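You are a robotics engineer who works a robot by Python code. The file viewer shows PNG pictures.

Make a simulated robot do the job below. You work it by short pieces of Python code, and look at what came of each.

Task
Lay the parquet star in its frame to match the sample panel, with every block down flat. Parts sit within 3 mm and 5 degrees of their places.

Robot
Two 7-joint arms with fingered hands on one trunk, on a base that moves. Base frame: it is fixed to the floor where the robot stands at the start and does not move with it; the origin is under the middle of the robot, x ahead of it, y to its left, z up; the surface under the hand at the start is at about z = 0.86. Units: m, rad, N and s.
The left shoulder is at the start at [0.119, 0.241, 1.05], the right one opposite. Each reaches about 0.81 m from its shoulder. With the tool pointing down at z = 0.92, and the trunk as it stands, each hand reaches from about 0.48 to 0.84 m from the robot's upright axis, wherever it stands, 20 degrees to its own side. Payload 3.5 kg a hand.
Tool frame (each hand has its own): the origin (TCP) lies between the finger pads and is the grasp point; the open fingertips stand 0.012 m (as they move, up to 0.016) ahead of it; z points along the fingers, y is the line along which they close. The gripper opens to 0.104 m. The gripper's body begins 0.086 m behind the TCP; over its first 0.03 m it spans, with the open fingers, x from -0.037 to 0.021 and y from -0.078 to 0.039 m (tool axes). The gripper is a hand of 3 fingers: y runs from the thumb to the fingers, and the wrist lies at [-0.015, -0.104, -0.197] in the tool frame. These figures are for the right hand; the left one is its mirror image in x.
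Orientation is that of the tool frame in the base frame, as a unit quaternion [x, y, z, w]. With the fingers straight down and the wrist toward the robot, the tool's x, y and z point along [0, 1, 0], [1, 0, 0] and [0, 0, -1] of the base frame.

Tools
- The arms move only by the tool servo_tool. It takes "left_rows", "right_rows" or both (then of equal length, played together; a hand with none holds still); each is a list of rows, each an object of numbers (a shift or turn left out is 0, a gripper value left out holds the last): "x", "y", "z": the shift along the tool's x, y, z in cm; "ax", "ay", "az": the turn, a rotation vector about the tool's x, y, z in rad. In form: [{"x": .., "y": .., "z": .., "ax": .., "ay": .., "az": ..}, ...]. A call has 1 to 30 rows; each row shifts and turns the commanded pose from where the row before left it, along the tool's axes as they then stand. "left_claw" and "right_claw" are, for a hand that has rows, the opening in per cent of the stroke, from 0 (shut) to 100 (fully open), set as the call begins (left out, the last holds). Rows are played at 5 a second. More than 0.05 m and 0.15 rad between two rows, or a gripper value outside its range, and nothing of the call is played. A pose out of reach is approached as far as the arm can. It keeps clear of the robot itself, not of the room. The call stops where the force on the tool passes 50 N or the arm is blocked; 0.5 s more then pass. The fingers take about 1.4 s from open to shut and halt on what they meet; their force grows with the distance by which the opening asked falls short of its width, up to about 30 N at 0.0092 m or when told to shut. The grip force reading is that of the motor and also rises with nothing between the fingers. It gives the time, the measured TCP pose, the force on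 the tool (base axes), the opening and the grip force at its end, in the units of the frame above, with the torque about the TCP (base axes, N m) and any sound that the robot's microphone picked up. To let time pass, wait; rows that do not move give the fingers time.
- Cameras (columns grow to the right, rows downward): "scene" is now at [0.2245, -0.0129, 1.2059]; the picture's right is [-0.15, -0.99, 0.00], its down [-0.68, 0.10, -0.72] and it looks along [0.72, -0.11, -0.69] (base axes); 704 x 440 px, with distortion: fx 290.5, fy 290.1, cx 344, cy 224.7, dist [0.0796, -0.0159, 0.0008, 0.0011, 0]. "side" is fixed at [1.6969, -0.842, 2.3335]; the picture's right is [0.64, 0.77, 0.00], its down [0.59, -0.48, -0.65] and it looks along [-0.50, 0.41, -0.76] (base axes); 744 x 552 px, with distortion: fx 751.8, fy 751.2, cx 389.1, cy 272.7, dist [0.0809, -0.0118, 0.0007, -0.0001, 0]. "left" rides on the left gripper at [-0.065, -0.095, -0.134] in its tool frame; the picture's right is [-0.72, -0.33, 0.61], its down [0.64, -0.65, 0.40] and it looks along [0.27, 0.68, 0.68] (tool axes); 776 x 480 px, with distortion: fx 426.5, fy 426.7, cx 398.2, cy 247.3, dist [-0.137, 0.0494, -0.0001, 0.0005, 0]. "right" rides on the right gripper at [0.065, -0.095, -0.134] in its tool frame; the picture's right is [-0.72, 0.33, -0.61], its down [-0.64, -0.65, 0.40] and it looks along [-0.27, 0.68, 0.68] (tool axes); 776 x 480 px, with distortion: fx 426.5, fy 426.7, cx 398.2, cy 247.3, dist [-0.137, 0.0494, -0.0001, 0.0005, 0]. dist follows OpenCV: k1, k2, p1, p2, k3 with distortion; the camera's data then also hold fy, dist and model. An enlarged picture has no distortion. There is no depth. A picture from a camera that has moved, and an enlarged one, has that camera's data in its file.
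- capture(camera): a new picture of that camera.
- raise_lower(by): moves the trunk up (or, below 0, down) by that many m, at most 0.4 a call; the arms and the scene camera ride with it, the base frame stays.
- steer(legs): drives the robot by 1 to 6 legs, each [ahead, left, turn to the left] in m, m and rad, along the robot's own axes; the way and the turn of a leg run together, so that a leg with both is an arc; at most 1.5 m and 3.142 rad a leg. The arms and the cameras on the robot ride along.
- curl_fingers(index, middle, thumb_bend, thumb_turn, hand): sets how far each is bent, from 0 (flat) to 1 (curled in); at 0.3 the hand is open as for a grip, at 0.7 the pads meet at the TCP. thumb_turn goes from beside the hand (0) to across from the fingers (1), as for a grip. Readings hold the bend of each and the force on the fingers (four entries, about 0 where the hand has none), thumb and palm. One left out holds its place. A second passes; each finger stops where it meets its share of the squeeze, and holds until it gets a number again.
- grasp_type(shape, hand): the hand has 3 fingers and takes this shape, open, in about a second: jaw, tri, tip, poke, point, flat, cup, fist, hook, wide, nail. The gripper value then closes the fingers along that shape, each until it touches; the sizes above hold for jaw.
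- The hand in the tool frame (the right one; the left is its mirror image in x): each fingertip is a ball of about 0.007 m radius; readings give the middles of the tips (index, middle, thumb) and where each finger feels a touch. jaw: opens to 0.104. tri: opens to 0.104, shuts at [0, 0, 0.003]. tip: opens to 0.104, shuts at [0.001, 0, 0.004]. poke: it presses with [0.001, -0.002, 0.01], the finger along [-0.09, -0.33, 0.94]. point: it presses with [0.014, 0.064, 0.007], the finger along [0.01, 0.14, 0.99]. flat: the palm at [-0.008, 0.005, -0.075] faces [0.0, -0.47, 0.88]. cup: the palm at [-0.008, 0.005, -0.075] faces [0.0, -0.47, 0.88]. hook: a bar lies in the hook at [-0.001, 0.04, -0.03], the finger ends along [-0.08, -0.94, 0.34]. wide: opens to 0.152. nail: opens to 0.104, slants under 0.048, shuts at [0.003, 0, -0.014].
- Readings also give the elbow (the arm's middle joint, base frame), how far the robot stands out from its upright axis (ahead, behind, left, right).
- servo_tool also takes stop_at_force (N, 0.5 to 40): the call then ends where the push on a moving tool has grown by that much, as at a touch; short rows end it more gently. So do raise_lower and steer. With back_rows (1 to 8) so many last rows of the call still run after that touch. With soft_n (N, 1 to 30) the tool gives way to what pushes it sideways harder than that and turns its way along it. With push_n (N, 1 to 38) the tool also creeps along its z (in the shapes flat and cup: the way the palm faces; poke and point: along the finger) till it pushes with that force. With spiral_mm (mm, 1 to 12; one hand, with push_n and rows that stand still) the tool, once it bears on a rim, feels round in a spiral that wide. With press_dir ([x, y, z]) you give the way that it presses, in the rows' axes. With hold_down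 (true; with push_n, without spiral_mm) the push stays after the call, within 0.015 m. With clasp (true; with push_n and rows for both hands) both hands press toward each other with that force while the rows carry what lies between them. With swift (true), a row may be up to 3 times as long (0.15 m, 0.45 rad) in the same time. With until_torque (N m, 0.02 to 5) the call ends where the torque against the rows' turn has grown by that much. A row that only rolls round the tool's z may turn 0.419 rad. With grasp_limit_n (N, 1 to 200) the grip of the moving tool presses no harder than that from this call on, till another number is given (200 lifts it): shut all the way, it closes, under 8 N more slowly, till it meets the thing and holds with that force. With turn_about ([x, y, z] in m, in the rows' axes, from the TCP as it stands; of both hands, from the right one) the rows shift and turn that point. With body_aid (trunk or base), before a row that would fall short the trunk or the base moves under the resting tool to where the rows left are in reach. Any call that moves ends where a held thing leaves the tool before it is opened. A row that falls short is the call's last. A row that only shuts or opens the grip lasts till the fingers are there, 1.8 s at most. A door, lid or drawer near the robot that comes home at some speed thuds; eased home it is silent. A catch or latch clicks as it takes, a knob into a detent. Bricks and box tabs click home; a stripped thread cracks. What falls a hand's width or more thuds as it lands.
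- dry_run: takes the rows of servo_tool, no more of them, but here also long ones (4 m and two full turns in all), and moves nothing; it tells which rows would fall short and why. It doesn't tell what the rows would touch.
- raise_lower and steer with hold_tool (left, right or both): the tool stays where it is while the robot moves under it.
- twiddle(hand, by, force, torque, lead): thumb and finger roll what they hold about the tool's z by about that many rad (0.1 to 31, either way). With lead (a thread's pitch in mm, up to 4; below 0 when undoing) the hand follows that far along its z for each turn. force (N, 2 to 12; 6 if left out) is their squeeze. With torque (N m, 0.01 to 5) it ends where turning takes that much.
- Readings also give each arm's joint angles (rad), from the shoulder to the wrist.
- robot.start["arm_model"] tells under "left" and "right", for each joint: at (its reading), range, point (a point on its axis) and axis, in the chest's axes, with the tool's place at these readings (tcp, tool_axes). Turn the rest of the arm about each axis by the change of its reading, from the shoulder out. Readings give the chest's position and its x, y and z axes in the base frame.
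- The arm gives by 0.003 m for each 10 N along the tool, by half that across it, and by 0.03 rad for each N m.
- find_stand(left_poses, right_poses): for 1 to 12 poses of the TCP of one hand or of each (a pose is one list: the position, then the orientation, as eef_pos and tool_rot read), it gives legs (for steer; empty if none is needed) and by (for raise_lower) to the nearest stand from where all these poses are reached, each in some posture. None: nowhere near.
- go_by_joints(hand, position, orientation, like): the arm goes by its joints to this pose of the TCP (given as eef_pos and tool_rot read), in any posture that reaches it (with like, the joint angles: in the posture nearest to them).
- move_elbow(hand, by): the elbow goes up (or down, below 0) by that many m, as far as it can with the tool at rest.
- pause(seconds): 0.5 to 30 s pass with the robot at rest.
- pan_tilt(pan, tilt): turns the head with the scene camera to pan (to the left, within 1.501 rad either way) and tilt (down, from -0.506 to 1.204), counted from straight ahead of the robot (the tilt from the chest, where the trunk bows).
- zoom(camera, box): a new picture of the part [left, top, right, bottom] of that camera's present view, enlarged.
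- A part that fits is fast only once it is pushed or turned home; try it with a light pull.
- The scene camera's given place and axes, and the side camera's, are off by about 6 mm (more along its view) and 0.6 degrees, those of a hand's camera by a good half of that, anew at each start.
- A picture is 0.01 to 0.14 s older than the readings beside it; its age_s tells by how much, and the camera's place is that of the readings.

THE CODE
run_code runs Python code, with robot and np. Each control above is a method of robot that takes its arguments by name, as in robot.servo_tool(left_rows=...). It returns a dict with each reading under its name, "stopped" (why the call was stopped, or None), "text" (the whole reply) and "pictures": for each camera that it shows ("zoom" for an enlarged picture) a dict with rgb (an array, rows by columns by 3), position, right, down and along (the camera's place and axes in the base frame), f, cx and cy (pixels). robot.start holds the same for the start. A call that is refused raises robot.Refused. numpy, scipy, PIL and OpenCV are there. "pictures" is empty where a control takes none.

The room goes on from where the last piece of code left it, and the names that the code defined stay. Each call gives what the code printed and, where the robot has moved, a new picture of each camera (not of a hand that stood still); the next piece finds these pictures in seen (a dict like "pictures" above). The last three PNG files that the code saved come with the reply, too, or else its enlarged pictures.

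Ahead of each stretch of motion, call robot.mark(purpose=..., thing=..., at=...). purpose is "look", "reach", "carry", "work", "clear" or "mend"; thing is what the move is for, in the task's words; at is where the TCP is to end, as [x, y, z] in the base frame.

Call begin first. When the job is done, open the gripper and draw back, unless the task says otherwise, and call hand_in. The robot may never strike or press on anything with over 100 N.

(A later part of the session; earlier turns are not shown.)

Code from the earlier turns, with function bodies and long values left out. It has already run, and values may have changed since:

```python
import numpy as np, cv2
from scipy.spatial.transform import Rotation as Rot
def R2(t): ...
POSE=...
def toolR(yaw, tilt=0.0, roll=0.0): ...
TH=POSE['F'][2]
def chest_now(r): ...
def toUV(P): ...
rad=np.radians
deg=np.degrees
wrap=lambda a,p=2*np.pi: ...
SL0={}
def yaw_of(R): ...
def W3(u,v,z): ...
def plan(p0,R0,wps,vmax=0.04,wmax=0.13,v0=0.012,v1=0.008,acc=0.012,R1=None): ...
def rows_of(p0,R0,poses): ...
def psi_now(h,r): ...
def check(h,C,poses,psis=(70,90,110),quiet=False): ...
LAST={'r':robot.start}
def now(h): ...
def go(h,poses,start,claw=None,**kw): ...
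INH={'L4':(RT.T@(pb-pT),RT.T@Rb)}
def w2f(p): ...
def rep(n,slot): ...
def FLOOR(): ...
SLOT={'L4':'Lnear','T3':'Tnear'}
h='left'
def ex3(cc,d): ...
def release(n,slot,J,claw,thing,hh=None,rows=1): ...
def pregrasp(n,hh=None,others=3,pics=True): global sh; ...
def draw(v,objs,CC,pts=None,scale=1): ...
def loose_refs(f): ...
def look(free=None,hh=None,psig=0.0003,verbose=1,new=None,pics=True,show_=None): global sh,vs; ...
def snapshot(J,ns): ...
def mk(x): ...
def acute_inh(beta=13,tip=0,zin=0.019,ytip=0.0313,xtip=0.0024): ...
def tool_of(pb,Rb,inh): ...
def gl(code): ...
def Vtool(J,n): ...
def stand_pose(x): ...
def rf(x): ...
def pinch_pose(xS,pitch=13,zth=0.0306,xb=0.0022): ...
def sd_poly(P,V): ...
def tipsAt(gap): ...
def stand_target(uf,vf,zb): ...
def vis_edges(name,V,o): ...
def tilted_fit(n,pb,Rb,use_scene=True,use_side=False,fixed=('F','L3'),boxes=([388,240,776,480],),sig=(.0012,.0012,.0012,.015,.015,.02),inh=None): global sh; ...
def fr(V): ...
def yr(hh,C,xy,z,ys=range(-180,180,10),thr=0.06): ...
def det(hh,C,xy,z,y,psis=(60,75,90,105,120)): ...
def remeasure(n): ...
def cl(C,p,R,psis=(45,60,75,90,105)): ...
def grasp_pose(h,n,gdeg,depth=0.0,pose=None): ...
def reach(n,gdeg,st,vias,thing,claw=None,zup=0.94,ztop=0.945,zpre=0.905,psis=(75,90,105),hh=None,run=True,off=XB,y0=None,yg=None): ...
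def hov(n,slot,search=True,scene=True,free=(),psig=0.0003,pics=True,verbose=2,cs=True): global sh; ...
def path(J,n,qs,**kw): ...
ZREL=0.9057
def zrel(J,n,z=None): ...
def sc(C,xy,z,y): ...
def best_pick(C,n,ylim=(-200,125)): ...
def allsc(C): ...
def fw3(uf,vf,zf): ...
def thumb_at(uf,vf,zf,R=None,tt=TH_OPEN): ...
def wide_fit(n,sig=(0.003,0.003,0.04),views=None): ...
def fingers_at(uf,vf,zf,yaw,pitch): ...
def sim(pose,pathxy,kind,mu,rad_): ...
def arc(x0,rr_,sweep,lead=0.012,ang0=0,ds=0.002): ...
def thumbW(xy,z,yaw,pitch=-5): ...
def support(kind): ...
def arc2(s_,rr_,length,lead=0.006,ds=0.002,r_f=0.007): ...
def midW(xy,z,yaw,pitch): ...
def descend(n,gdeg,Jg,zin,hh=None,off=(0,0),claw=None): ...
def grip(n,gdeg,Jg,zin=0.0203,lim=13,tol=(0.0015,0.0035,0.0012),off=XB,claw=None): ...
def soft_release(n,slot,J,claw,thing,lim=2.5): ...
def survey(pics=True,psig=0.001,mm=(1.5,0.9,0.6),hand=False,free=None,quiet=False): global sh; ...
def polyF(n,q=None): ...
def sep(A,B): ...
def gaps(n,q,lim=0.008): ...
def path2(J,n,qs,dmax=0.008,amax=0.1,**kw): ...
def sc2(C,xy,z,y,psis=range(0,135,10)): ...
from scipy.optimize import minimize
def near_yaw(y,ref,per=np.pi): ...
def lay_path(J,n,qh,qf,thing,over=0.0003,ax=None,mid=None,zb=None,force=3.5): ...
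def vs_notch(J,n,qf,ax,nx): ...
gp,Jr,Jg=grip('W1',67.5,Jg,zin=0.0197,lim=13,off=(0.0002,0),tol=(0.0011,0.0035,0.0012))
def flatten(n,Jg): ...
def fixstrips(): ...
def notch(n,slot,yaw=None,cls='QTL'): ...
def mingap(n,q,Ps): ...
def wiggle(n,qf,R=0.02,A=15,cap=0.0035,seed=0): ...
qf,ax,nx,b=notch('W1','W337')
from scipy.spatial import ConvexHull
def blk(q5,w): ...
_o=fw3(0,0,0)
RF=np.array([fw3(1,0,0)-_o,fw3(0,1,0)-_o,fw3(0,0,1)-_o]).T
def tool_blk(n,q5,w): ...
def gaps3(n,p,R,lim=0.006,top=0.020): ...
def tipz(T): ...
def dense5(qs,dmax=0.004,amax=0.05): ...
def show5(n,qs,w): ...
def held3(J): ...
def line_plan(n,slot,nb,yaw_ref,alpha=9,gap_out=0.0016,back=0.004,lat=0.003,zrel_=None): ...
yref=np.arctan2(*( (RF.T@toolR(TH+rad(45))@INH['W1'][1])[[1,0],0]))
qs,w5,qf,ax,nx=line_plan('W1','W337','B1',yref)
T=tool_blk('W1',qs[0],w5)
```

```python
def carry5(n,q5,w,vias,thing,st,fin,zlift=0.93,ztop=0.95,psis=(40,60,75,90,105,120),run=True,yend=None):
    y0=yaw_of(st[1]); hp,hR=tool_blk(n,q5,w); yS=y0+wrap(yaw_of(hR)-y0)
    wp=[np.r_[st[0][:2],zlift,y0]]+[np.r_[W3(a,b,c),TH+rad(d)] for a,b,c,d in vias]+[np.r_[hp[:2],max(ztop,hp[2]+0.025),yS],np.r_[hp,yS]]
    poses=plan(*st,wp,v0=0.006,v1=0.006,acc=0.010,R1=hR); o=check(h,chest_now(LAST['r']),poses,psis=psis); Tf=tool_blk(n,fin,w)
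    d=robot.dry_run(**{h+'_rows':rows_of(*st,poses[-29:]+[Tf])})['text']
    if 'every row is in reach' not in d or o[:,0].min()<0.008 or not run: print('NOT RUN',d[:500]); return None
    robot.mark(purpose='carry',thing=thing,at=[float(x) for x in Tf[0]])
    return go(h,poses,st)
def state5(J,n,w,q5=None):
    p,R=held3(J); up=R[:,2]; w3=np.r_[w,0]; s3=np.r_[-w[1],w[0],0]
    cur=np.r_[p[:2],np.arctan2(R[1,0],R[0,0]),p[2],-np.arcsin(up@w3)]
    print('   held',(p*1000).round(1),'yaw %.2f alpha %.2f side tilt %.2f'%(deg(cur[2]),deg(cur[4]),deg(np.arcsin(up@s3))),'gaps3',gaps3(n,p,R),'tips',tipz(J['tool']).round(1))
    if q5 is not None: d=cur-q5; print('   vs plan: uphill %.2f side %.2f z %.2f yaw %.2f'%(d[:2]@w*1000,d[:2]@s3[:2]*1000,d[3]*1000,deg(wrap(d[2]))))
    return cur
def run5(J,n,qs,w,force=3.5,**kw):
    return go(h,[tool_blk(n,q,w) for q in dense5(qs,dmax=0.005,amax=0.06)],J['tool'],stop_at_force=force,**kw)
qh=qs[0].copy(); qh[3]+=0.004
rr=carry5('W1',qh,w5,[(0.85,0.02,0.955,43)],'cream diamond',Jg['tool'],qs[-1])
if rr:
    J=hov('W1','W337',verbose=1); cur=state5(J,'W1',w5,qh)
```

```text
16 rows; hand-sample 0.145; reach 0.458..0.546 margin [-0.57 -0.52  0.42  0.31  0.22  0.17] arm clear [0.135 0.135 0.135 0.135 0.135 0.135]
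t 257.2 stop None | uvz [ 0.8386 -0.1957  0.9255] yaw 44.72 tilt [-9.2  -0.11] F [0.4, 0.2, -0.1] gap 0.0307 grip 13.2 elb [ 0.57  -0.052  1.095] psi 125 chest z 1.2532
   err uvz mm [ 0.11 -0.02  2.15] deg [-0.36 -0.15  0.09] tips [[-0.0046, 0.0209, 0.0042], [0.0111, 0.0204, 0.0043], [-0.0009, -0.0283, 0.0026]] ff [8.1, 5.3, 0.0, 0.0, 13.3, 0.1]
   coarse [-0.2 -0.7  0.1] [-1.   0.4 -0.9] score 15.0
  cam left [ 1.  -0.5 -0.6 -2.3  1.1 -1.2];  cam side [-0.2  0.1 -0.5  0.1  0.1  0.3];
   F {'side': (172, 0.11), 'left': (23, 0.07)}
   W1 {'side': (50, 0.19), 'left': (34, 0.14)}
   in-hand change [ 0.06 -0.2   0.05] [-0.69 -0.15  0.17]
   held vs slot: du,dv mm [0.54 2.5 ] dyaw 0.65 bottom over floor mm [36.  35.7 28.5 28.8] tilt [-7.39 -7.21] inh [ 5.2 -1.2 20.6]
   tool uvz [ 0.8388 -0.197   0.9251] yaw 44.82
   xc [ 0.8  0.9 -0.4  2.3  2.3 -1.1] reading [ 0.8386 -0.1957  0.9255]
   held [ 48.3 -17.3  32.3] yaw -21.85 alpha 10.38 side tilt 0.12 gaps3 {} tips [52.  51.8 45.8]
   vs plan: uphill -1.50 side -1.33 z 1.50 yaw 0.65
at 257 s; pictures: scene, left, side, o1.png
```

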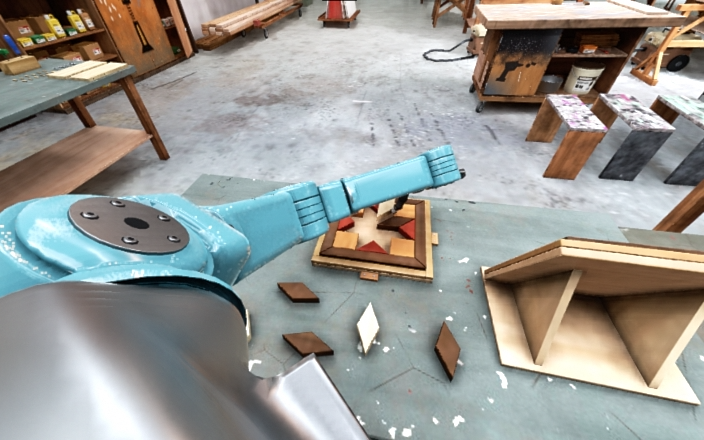

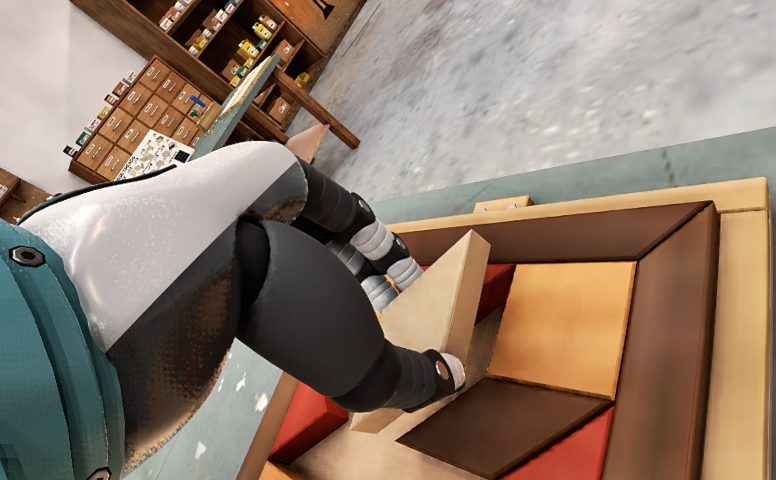

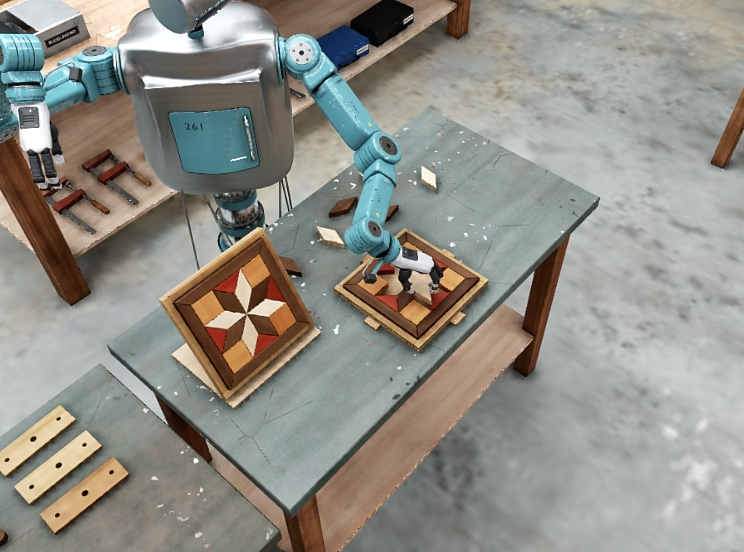

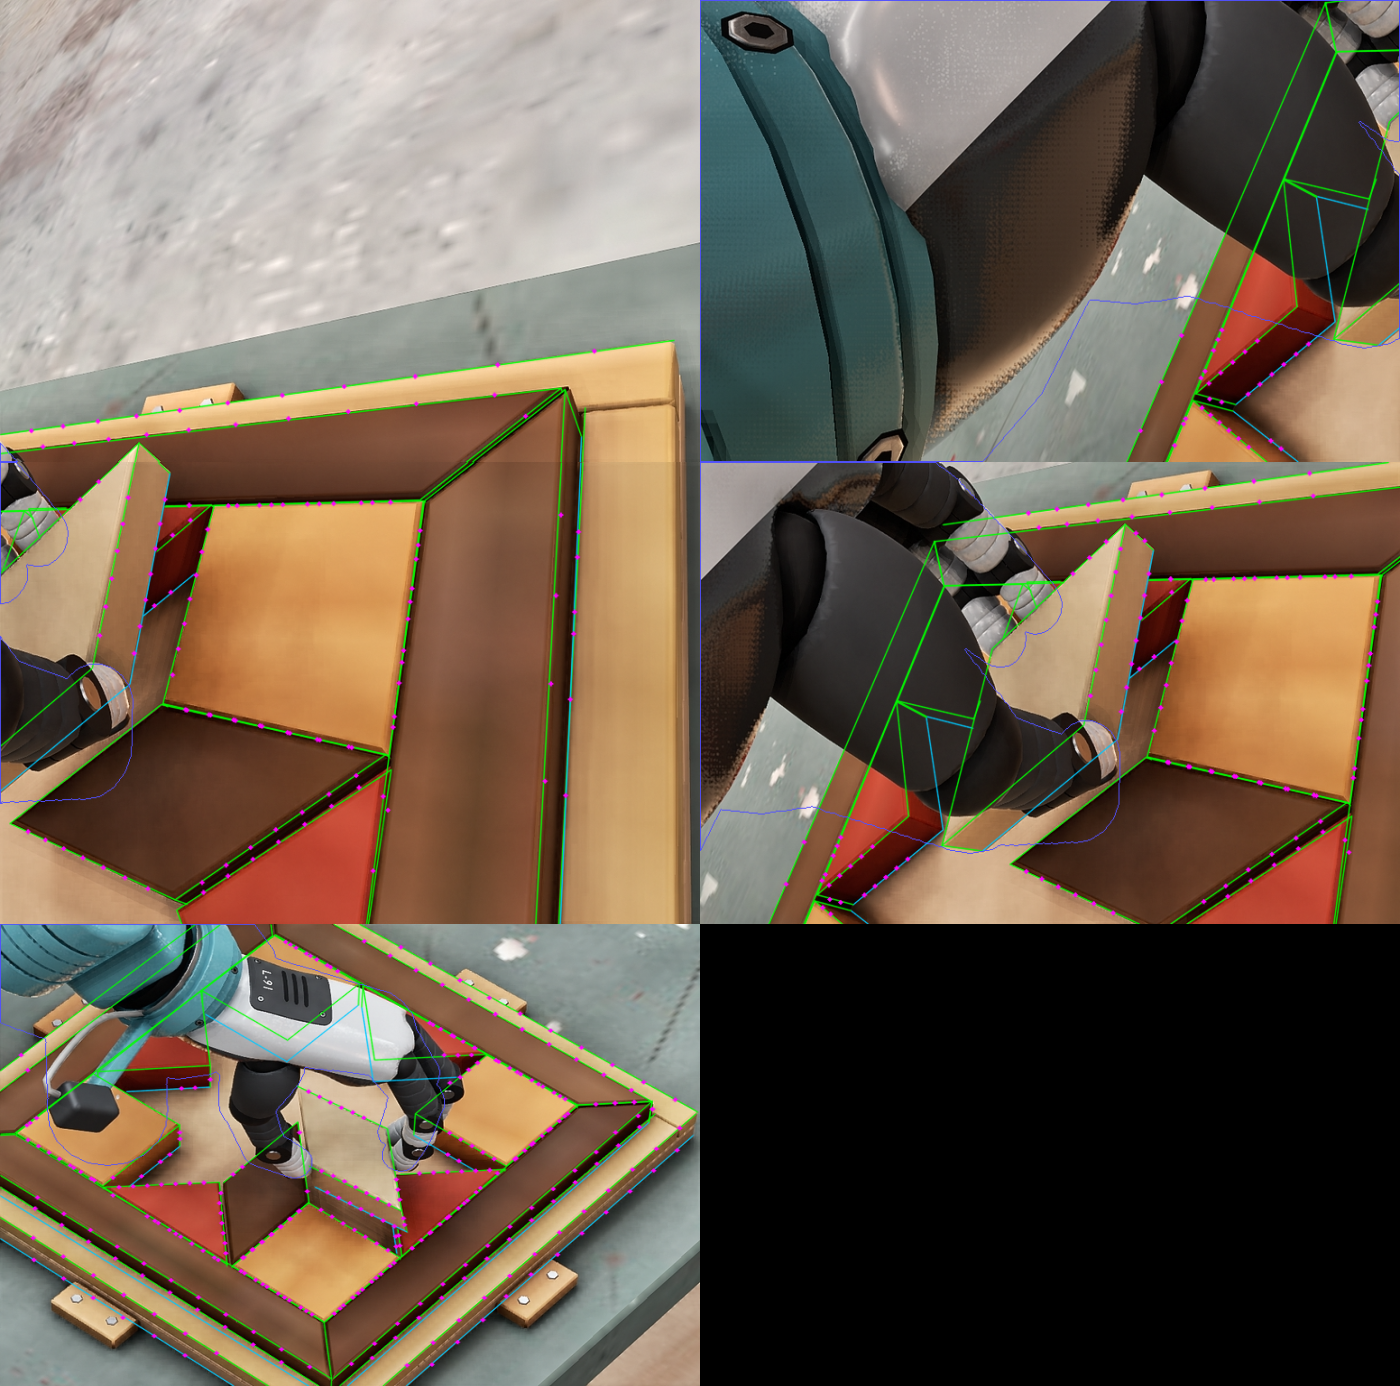

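```python
qs,w5,qf,ax,nx=line_plan('W1','W337','B1',cur[2])
rr=run5(J,'W1',qs[:3],w5)
J=hov('W1','W337',search=False,verbose=1,free=['B1'],psig=0.0008); cur=state5(J,'W1',w5,qs[2]); rep('B1','B292')
print('flat gaps',gaps('W1',cur[:3],0.005))
```

```text
wall T4 t [ 0.71 -0.71] nr [0.71 0.71] notch [ 1.23 -0.4 ]
Traceback (most recent call last):
  File "code188", line 2, in <module>
    rr=run5(J,'W1',qs[:3],w5)
  File "code187", line 16, in run5
    return go(h,[tool_blk(n,q,w) for q in dense5(qs,dmax=0.005,amax=0.06)],J['tool'],stop_at_force=force,**kw)
  File "code25", line 16, in go
    print('t',rr['time'],'stop',rr['stopped'],'| uvz',toUV(p)[0],'yaw %.2f'%deg(wrap(yaw_of(R)-TH)),'tilt',deg(tl[:2]).round(2),'F',rr[h+'_contact_force'],'gap',rr[h+'_finger_gap'],'grip',rr[h+'_grasp_force'],'elb',toUV(rr[h+'_elbow'])[0].round(3),'psi',psi_now(h,rr),'chest z',rr['chest position'][2])
                                                                                                                                                                                                                                                              ~~~~~~~^^^^^^
TypeError: 'numpy.ndarray' object is not callable
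at 258 s; pictures: scene, left, side
```

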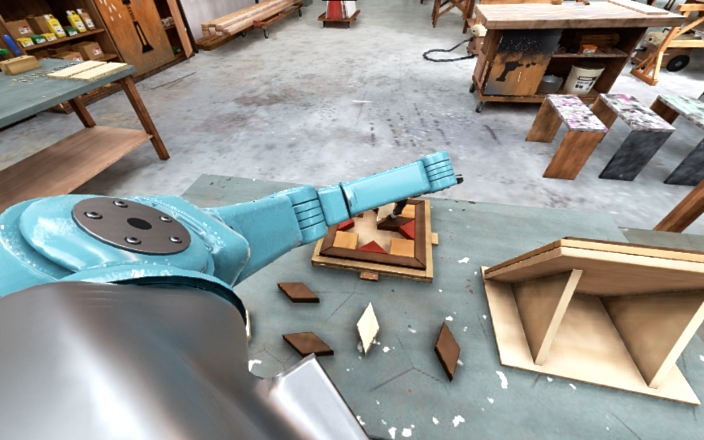

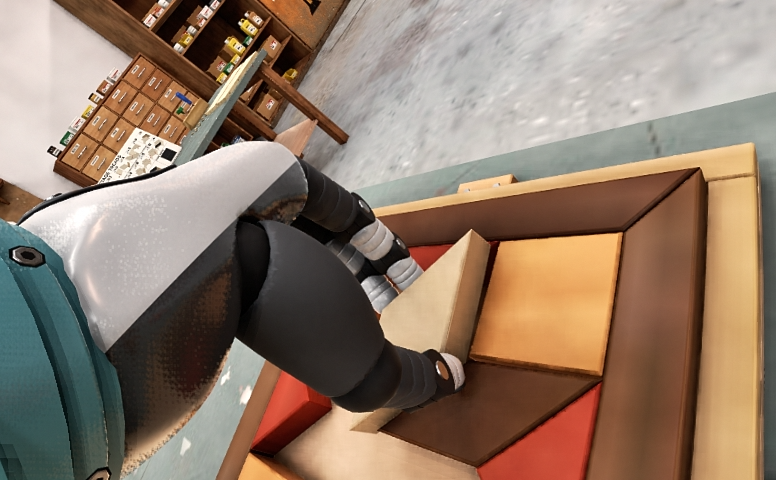

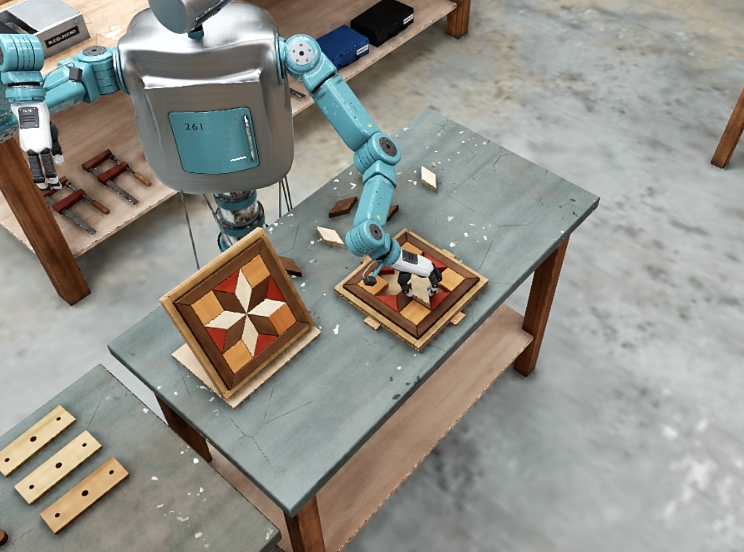

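```python
import dis,types
def gl(code):
    s=set(i.argval for i in dis.get_instructions(code) if i.opname=='LOAD_GLOBAL')
    for c in code.co_consts:
        if isinstance(c,types.CodeType): s|=gl(c)
    return s
mine={'r_','tp','zb','q','b','e','cur','qs','w5','qf','ax','nx','qh','T','st','C','g','s','v','p','R','w','y','a','t','best','blk','notch','wiggle','mingap','flatten','tipz','RF','_o','f','n','qq','lat','p0','p_','bp','dz','vias','DS','sc2','g_','yref','qh2','r__','held3','Js','dense5','show5'}
G=globals()
for k,fn in list(G.items()):
    if isinstance(fn,types.FunctionType) and fn.__globals__ is G:
        u=gl(fn.__code__)&mine
        if u: print(k,u)
    elif isinstance(fn,type) and fn.__module__ in ('__main__','builtins',G.get('__name__')):
        for kk,m in vars(fn).items():
            if isinstance(m,types.FunctionType) and gl(m.__code__)&mine: print(k,kk,gl(m.__code__)&mine)
dis.dis(psi_now)
rr=LAST['r']; print(rr['time'],rr['stopped'],rr['left_contact_force'],rr['left_finger forces'])
```

```text
psi_now {'cur'}
brief {'cur'}
servo {'cur'}
tips_world {'cur'}
Shot __init__ {'cur'}
wiggle {'mingap'}
tool_blk {'blk', 'RF', '_o'}
tipz {'_o'}
show5 {'blk', 'dense5', 'tipz'}
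held3 {'RF', '_o'}
line_plan {'notch', '_o'}
state5 {'tipz', 'held3'}
run5 {'dense5'}
 36           RESUME                   0

 37           LOAD_GLOBAL              1 (aik + NULL)
              LOAD_FAST                0 (h)
              LOAD_GLOBAL              3 (chest_now + NULL)
              LOAD_FAST                1 (r)
              CALL                     1
              BUILD_LIST               2
              LOAD_GLOBAL              5 (cur + NULL)
              LOAD_FAST_LOAD_FAST     16 (r, h)
              CALL                     2
              LIST_EXTEND              1
              CALL_INTRINSIC_1         6 (INTRINSIC_LIST_TO_TUPLE)
              LOAD_CONST               1 ('psi')
              LOAD_GLOBAL              6 (np)
              LOAD_ATTR                9 (radians + NULL|self)
              LOAD_GLOBAL              6 (np)
              LOAD_ATTR               11 (arange + NULL|self)
              LOAD_CONST               2 (-100)
              LOAD_CONST               3 (181)
              LOAD_CONST               4 (1.0)
              CALL                     3
              CALL                     1
              BUILD_MAP                1
              CALL_FUNCTION_EX         1
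              STORE_FAST               2 (a)

 38           LOAD_CONST               2 (-100)
              LOAD_GLOBAL              6 (np)
              LOAD_ATTR               12 (linalg)
              LOAD_ATTR               15 (norm + NULL|self)
              LOAD_FAST                2 (a)
              LOAD_CONST               5 (2)
              BINARY_SUBSCR
              LOAD_FAST_LOAD_FAST     16 (r, h)
              LOAD_CONST               6 ('_elbow')
              BINARY_OP                0 (+)
              BINARY_SUBSCR
              BINARY_OP               10 (-)
              LOAD_CONST               7 (1)
              LOAD_CONST               8 (('axis',))
              CALL_KW                  2
              LOAD_ATTR               17 (argmin + NULL|self)
              CALL                     0
              BINARY_OP                0 (+)
              RETURN_VALUE
258.4 None [0.2, 0.7, -0.3] [8.1, 5.1, 0.0, 0.0, 13.5, 0.0]
at 258 s; pictures: none, as the robot has not moved
```

```python
print([k for k in rr if k.startswith('left')])
def cur(r,h): return np.array(r[h+'_eef_pos']),Rot.from_quat(r[h+'_tool_rot']).as_matrix()
print(psi_now(h,rr),cur(rr,h)[0],now(h)[0])
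J=hov('W1','W337',search=False,verbose=1,free=['B1'],psig=0.0008); c5=state5(J,'W1',w5,qs[2]); rep('B1','B292')
print('flat gaps',gaps('W1',c5[:3],0.005))
```

```text
['left_eef_pos', 'left_tool_rot', 'left_contact_force', 'left_torque', 'left_finger_gap', 'left_grasp_force', 'left_shape', 'left_bend', 'left_finger forces', 'left_fingertips', 'left_touch', 'left_joint angles', 'left_elbow', "left joints allow a turn about the tool's z of"]
126 [ 0.8586 -0.0549  0.9115] [ 0.8568 -0.058   0.9097]
  cam left [-1.9 -0.1 -0.3  1.   3.7 -2. ];  cam side [-0.1  0.1 -0.3  0.1  0.1  0.2];
   F {'side': (171, 0.13), 'left': (18, 0.07)}
   W1 {'side': (42, 0.16), 'left': (30, 0.11)}
   in-hand change [0.03 0.07 0.18] [-0.1  -0.05 -0.05]
   held vs slot: du,dv mm [-3.08  1.92] dyaw -0.24 bottom over floor mm [20.9 20.8 14.5 14.6] tilt [-6.54 -6.3 ] inh [ 5.2 -1.1 20.8]
   tool uvz [ 0.8354 -0.1974  0.9108] yaw 43.79
   xc [-0.2  0.2  1.6  3.2  0.2  1.8] reading [ 0.8357 -0.198   0.9097]
   held [ 44.7 -17.9  17.7] yaw -22.74 alpha 9.11 side tilt 0.17 gaps3 {'Q2': 2.5, 'B1': -1.0} tips [37.1 37.  31.7]
   vs plan: uphill 0.13 side 0.82 z -1.04 yaw -0.24
B1 B292 du,dv [ 1.01 -0.86] dyaw 1.17
flat gaps {'T4': 1.5, 'L1': 3.8, 'Q2': 2.6, 'B1': -0.4}
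at 258 s; pictures: o1.png
```

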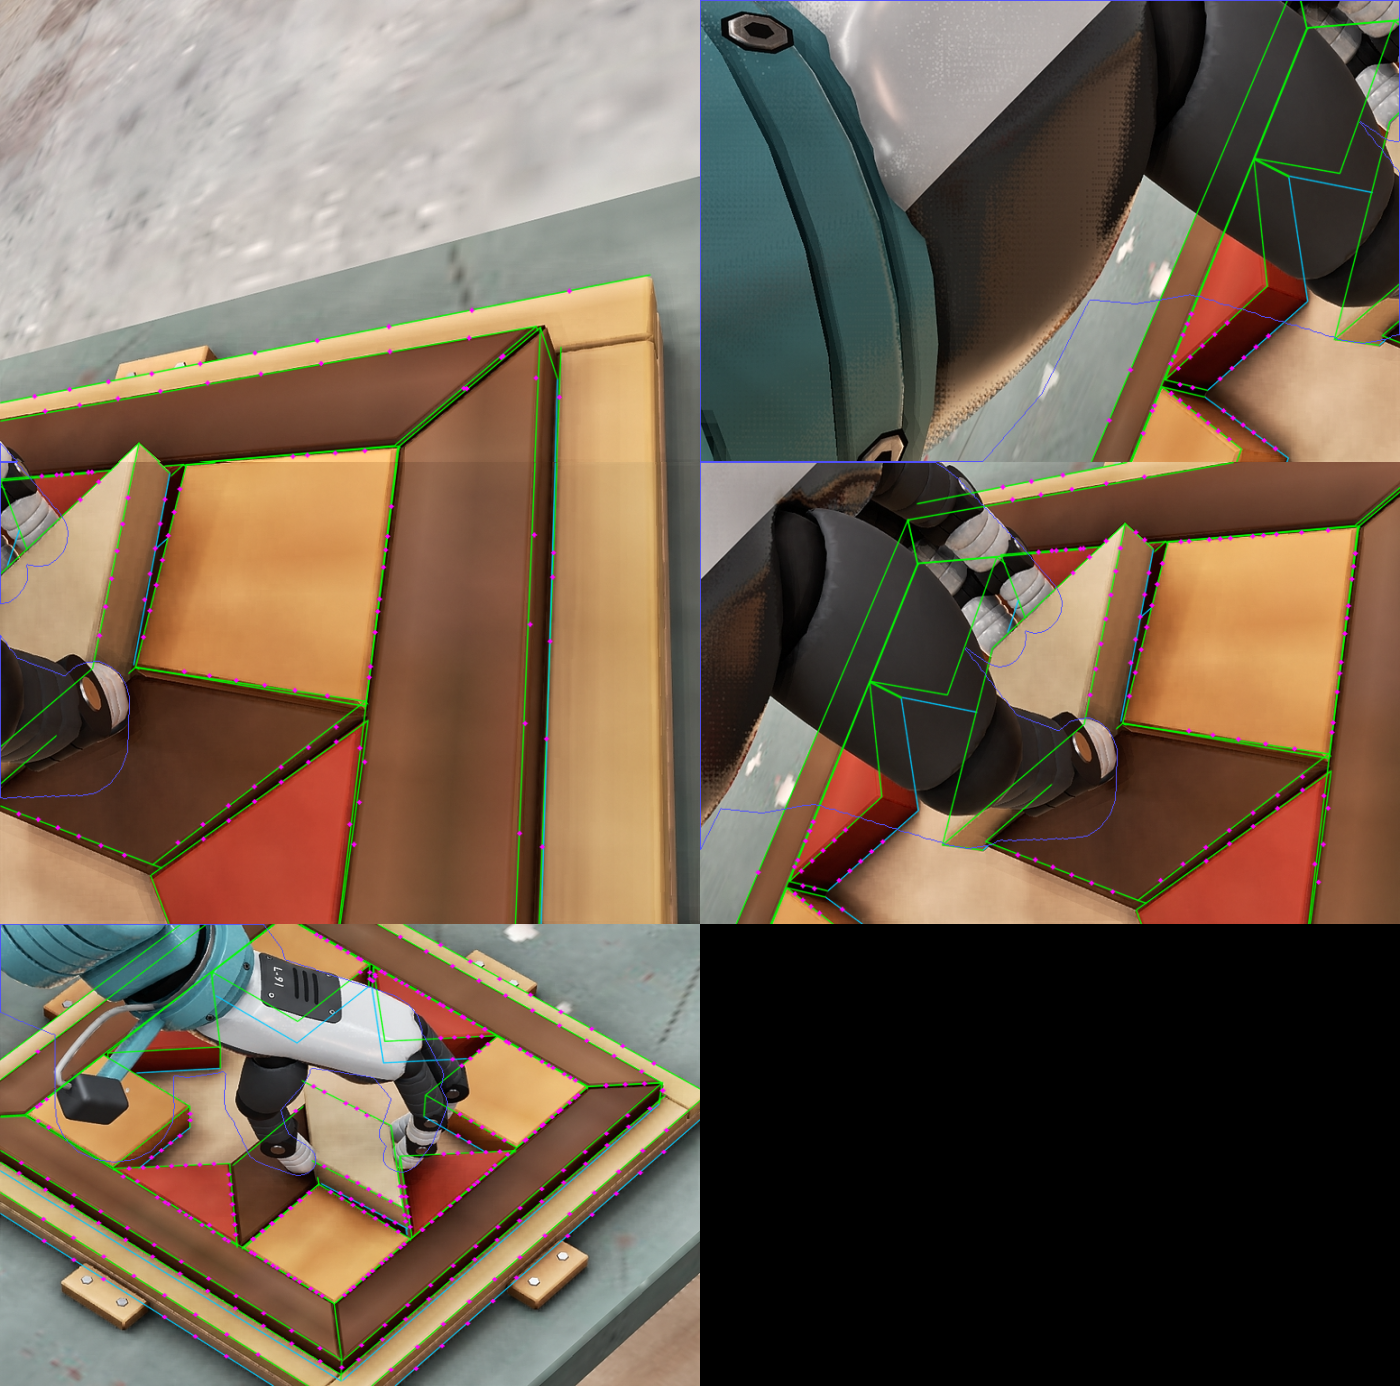

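```python
def finish(J,n,c5,qs,w,force=3.5):
    a=qs[2].copy(); seq=[c5]+[q for q in qs[3:]]
    return go(h,[tool_blk(n,q,w) for q in dense5(seq,dmax=0.004,amax=0.055)[1:]],J['tool'],stop_at_force=force)
qs,w5,qf,ax,nx=line_plan('W1','W337','B1',c5[2])
rr=finish(J,'W1',c5,qs,w5)
J=hov('W1','W337',search=False,verbose=1); c5=state5(J,'W1',w5,qs[-1]); e=vs_notch(J,'W1',qf,ax,nx)
```

```text
wall T4 t [ 0.71 -0.71] nr [0.71 0.71] notch [ 1.23 -0.4 ]
t 259.9 stop None | uvz [ 0.8408 -0.1974  0.9048] yaw 43.90 tilt [1.47 0.55] F [-1.2, 2.2, 0.3] gap 0.0307 grip 12.9 elb [ 0.569 -0.051  1.098] psi 129 chest z 1.2532
   err uvz mm [-1.36  0.59 -0.83] deg [0.29 0.52 0.13] tips [[-0.0046, 0.0209, 0.0042], [0.0111, 0.0204, 0.0043], [-0.0002, -0.0271, 0.0032]] ff [8.9, 5.8, 0.1, 0.1, 12.9, 0.0]
  cam left [  5.3  -2.9   3.1  -7.  -19.2   1.2];  cam side [-0.1  0.1 -0.6  0.1  0.1  0.1];
   F {'side': (175, 0.11), 'left': (6, 0.95)}
   W1 {'side': (28, 0.23), 'left': (19, 0.08)}
   in-hand change [ 0.22 -1.16 -1.55] [-1.04 -0.77  1.81]
   held vs slot: du,dv mm [1.48 0.02] dyaw -1.06 bottom over floor mm [10.8 11.5 11.  10.4] tilt [-0.5  -1.43] inh [ 5.4 -2.3 19.3]
   tool uvz [ 0.8436 -0.1968  0.9023] yaw 44.54
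   xc [ 2.3 -1.7  1.8  1.  -2.7  2.7] reading [ 0.8408 -0.1974  0.9048]
   held [ 49.3 -19.8  10.9] yaw -23.56 alpha 1.37 side tilt -0.66 gaps3 {'T4': -0.5, 'L1': -0.4, 'Q2': -0.2, 'B1': 1.1} tips [25.3 25.6 27.3]
   vs plan: uphill 0.84 side 0.53 z -1.64 yaw -1.06
   vs notch: along 0.14 across 0.98 yaw -1.06 {'T4': -0.5, 'L1': -0.4, 'Q2': 0.0, 'B1': 1.3}
at 260 s; pictures: scene, left, side, o1.png
```

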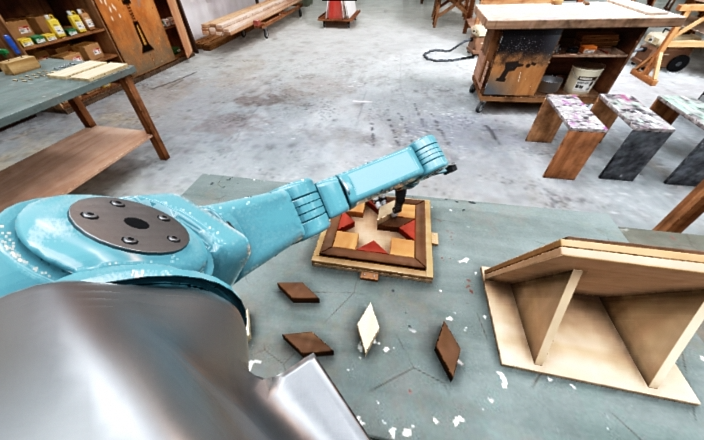

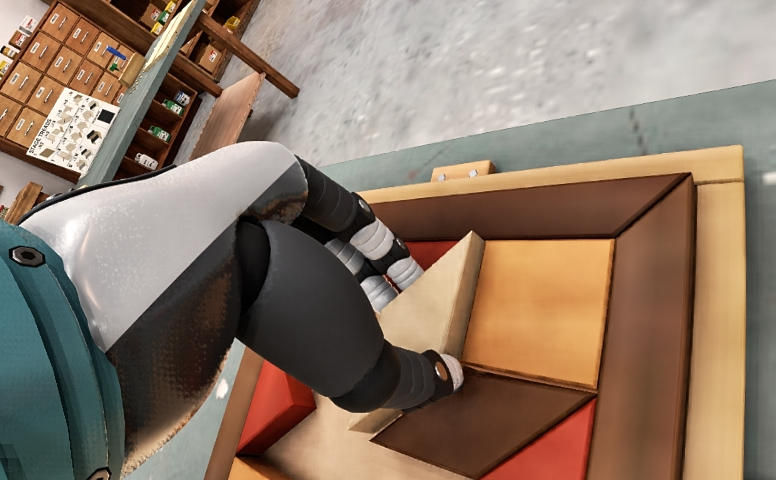

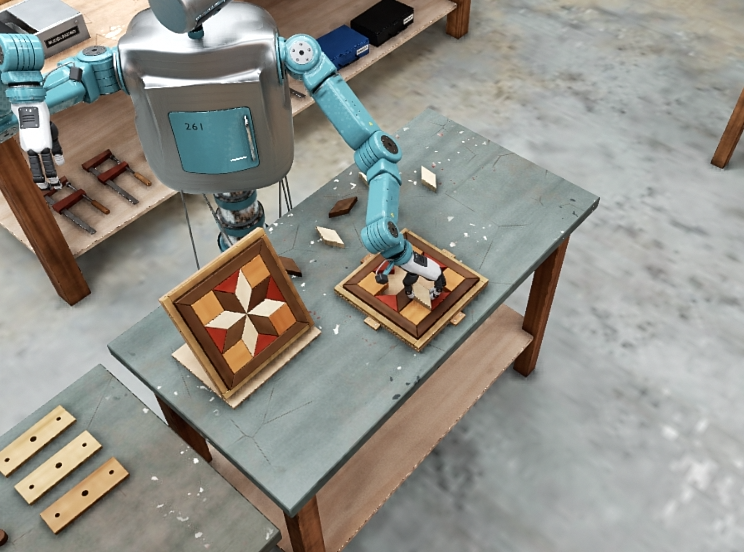

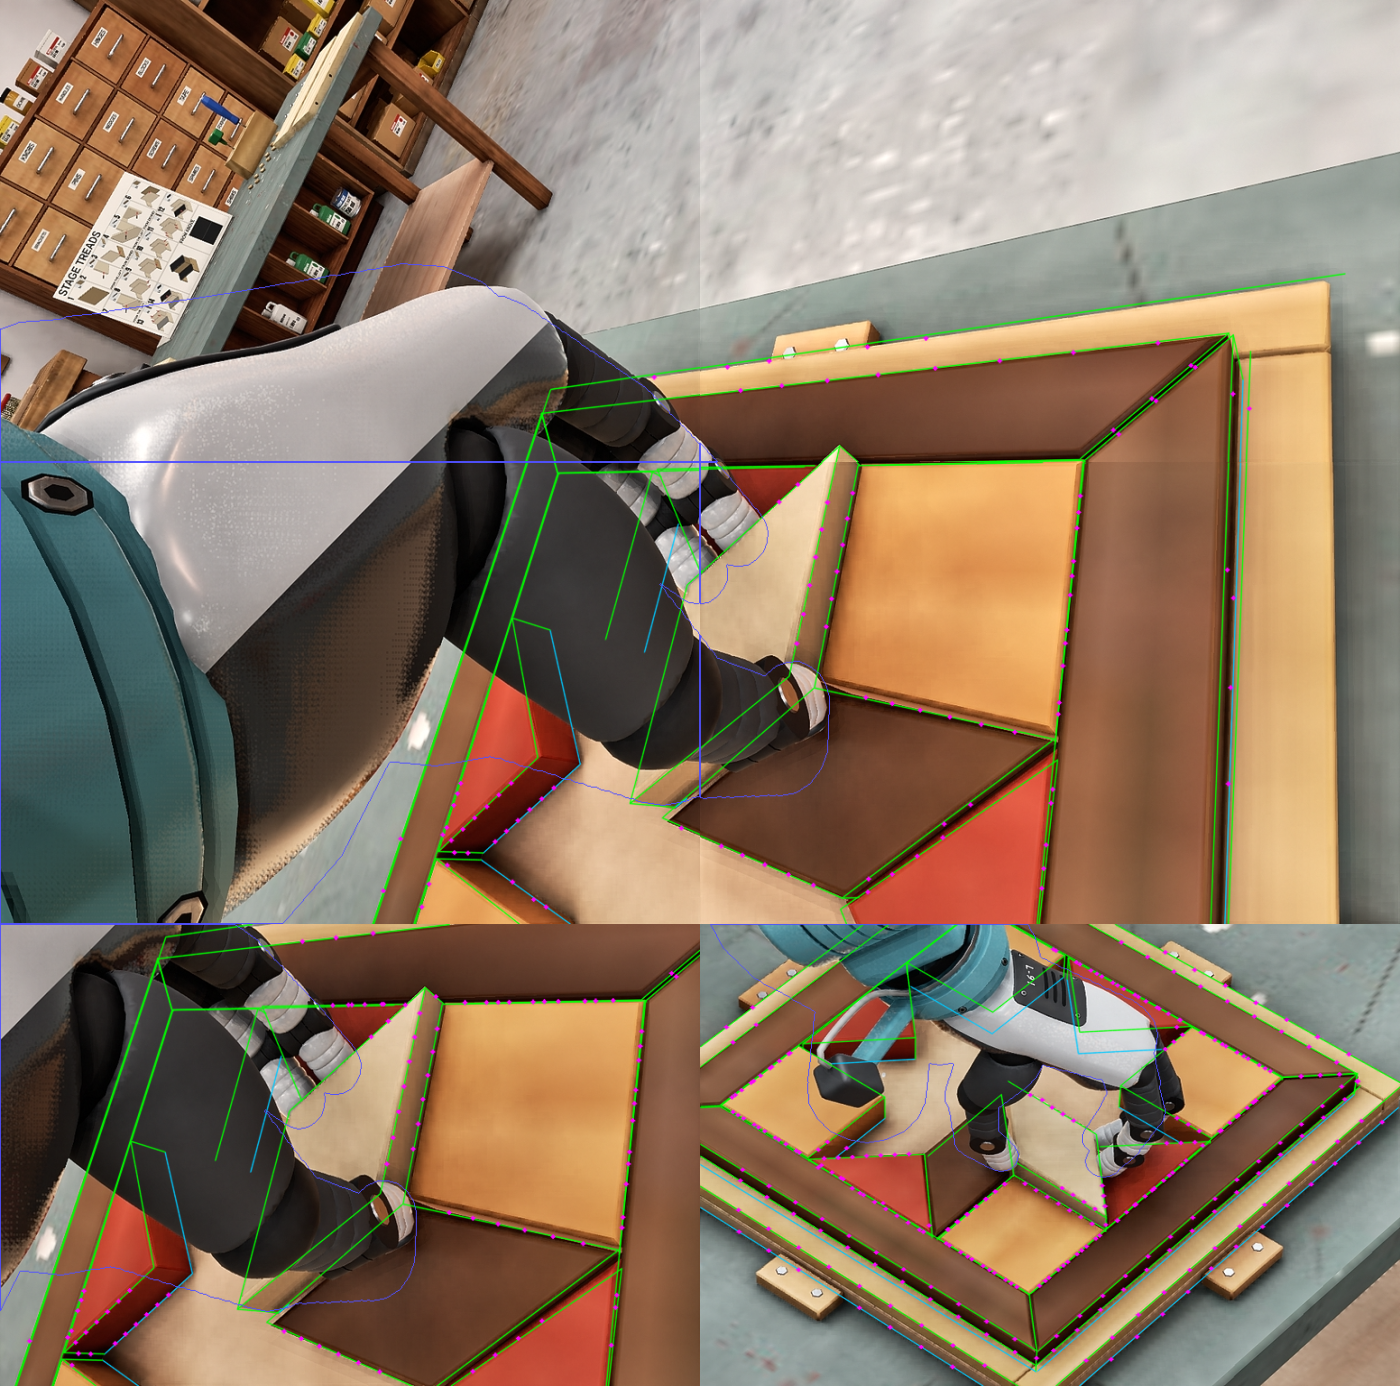

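```python
rr=release('W1','W337',J,50,'cream diamond')
POSE['W1'][:2]=fw3(qf[0],qf[1],0)[:2]; POSE['W1'][2]=near_yaw(TH+qf[2],POSE['W1'][2])
wide_fit('W1',(0.0015,0.0015,0.02)); wide_fit('B1',(0.001,0.001,0.015)); Jl=look(new='W1')
```

```text
released t 261.4 None gap 0.0543 F [0.5, 0.0, 1.6] ff [1.0, 0.6, 0.0, 0.0, 0.0, 0.0]
   wide fit [-2.5  0.6] 1.0 score 34.9
   wide fit [-1.1 -0.3] 0.6 score 55.9
  cam left [ 1.2 -2.5  0.7 -8.  -0.5 -0.5];  cam side [-0.   0.1 -0.2 -0.   0.1  0.2];
   F {'side': (101, 0.11), 'left': (31, 0.25)}
L4 Lnear du,dv [-0.26 -0.86] dyaw 0.16
T3 Tnear du,dv [-0.44  1.17] dyaw 0.63
L2 Lleft du,dv [-0.74  0.02] dyaw 0.05
L3 Lright du,dv [ 0.04 -0.03] dyaw 0.15
T4 Tfar du,dv [ 0.19 -2.15] dyaw 0.10
Q4 Q225 du,dv [-0.26  0.16] dyaw 0.16
Q3 Q135 du,dv [-0.49 -0.13] dyaw -0.04
L1 Lfar du,dv [-0.35  0.95] dyaw 0.38
T2 Tleft du,dv [ 0.47 -0.1 ] dyaw 0.39
T1 Tright du,dv [-0.98 -0.37] dyaw -0.14
Q2 Q315 du,dv [ 0.48 -0.17] dyaw 0.14
Q1 Q45 du,dv [-0.47  0.06] dyaw 0.06
B1 B292 du,dv [-0.42 -1.33] dyaw 1.45
W1 W337 du,dv [-0.35 -0.84] dyaw 0.29
at 261 s; pictures: scene, left, side, o1.png
```

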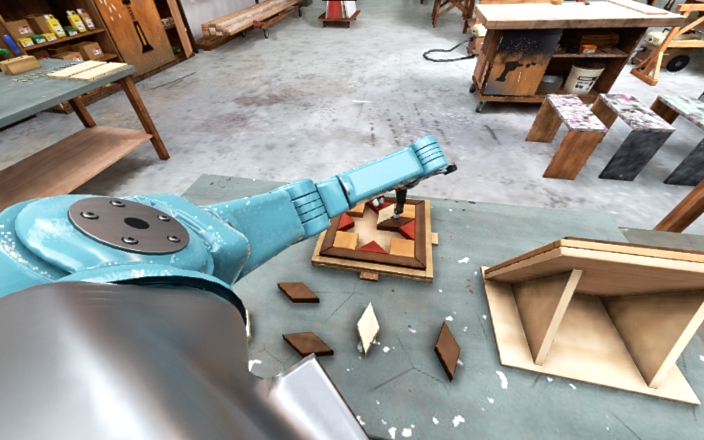

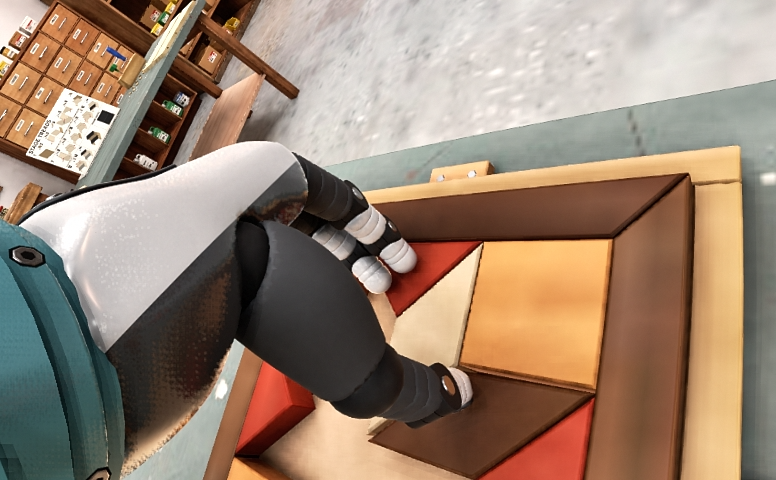

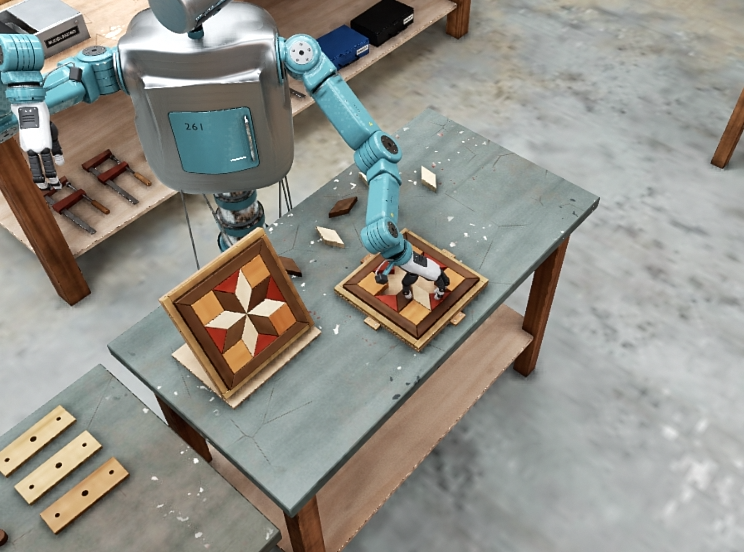

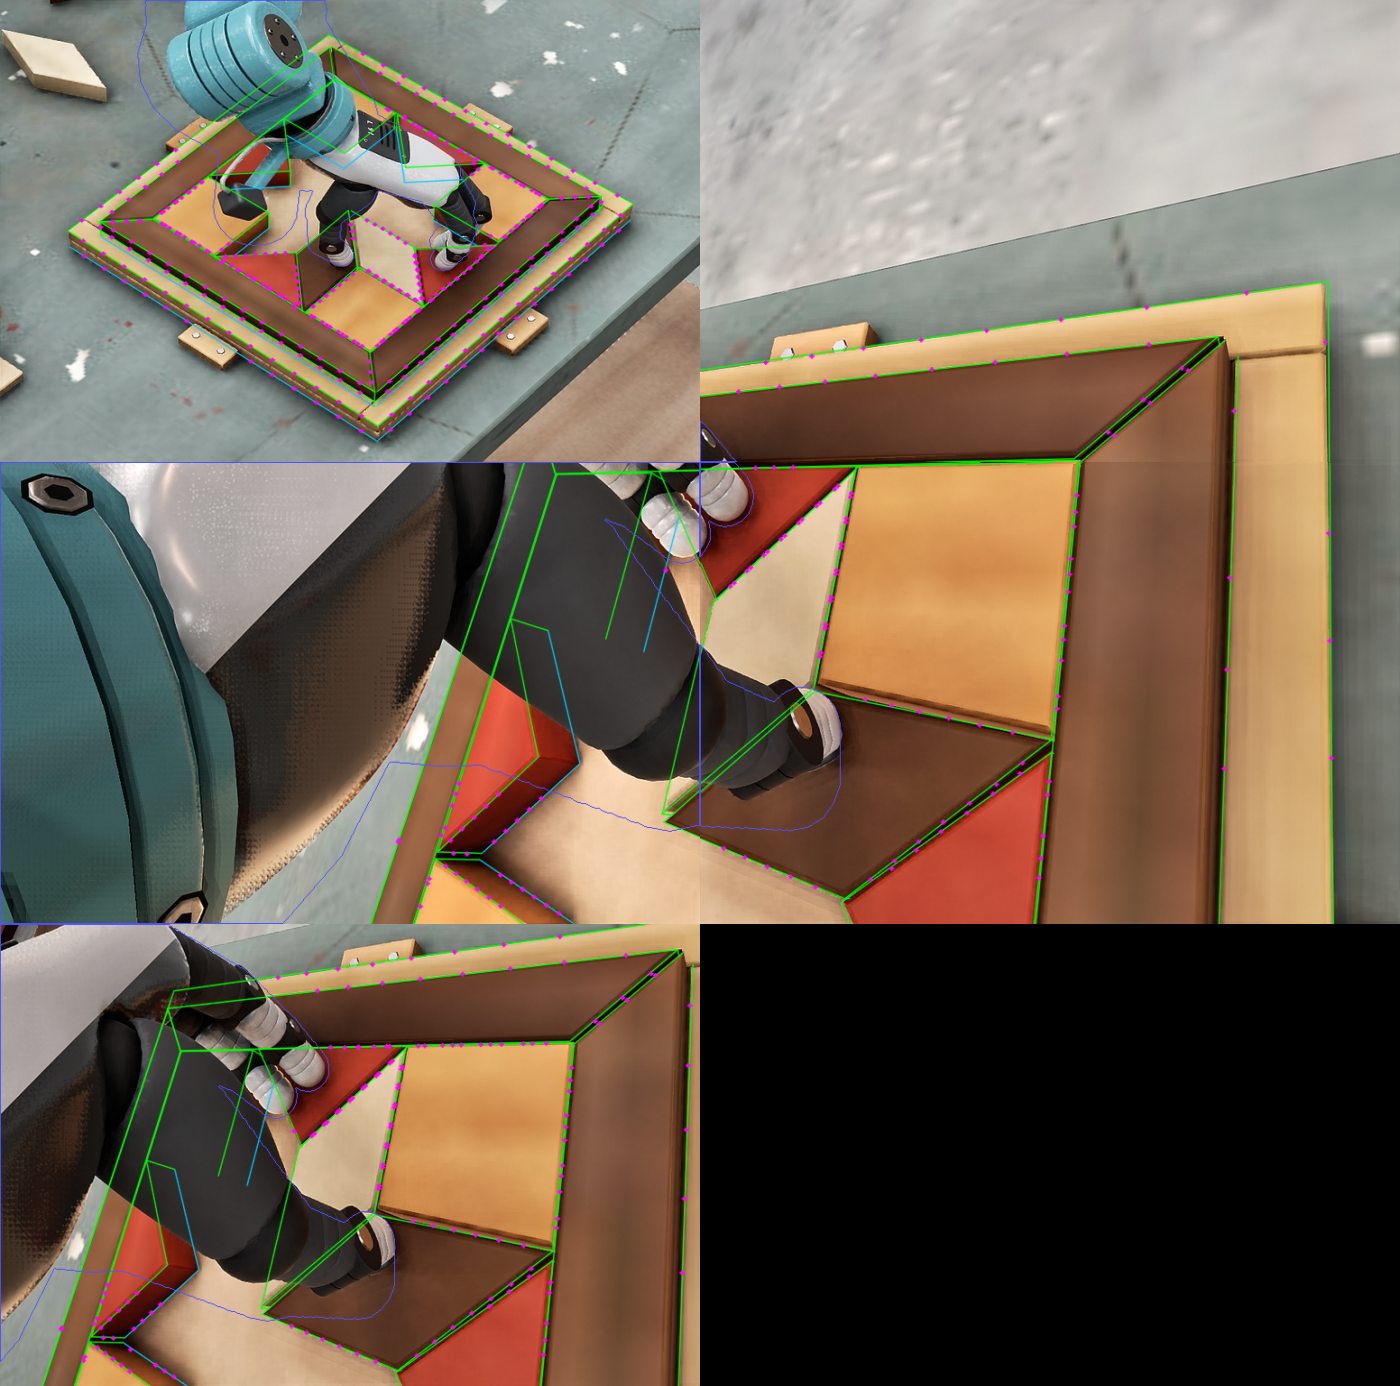

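```python
st=Jl['tool']
rr=reach('B4',292.5,st,[(0.70,-0.24,0.96,-5),(0.57,-0.30,0.955,-50)],'brown diamond',claw=None,off=(0,0),psis=(60,75,90,105,120))
if rr: Jg=pregrasp('B4')
```

```text
19 rows; hand-sample 0.061; reach 0.278..0.522 margin [0.08 0.17 0.17 0.17 0.17] arm clear [0.136 0.136 0.136 0.136 0.102]
   grip yaw -63.8
t 265.7 stop None | uvz [ 0.5041 -0.3289  0.9033] yaw -64.01 tilt [0.14 0.3 ] F [0.0, -0.4, 0.2] gap 0.0521 grip 0.0 elb [0.529 0.043 1.062] psi 119 chest z 1.2534
   err uvz mm [-2.58  2.05 -1.68] deg [ 0.29 -0.17 -0.2 ] tips [[-0.0059, 0.0331, 0.0039], [0.0104, 0.0336, 0.0043], [0.0001, -0.0337, 0.0029]] ff [0.0, 0.0, 0.0, 0.1, 0.1, 0.0]
  cam left [-0.9  2.8  1.5  3.4 -0.8 -5.4];
   L3 {'left': (4, 0.07)}
   B4 {'left': (28, 0.05)}
   B4 coarse [-1.4  2.2  0.9 -1.3  1.4 -2.9] moved [-0.27 -0.05] 0.21 tool [ 0.5064 -0.3278  0.9019] cam [ 0.5041 -0.3289  0.9033] eef [ 0.5054 -0.3273  0.9029]
at 266 s; pictures: scene, left, side, o1.png
```

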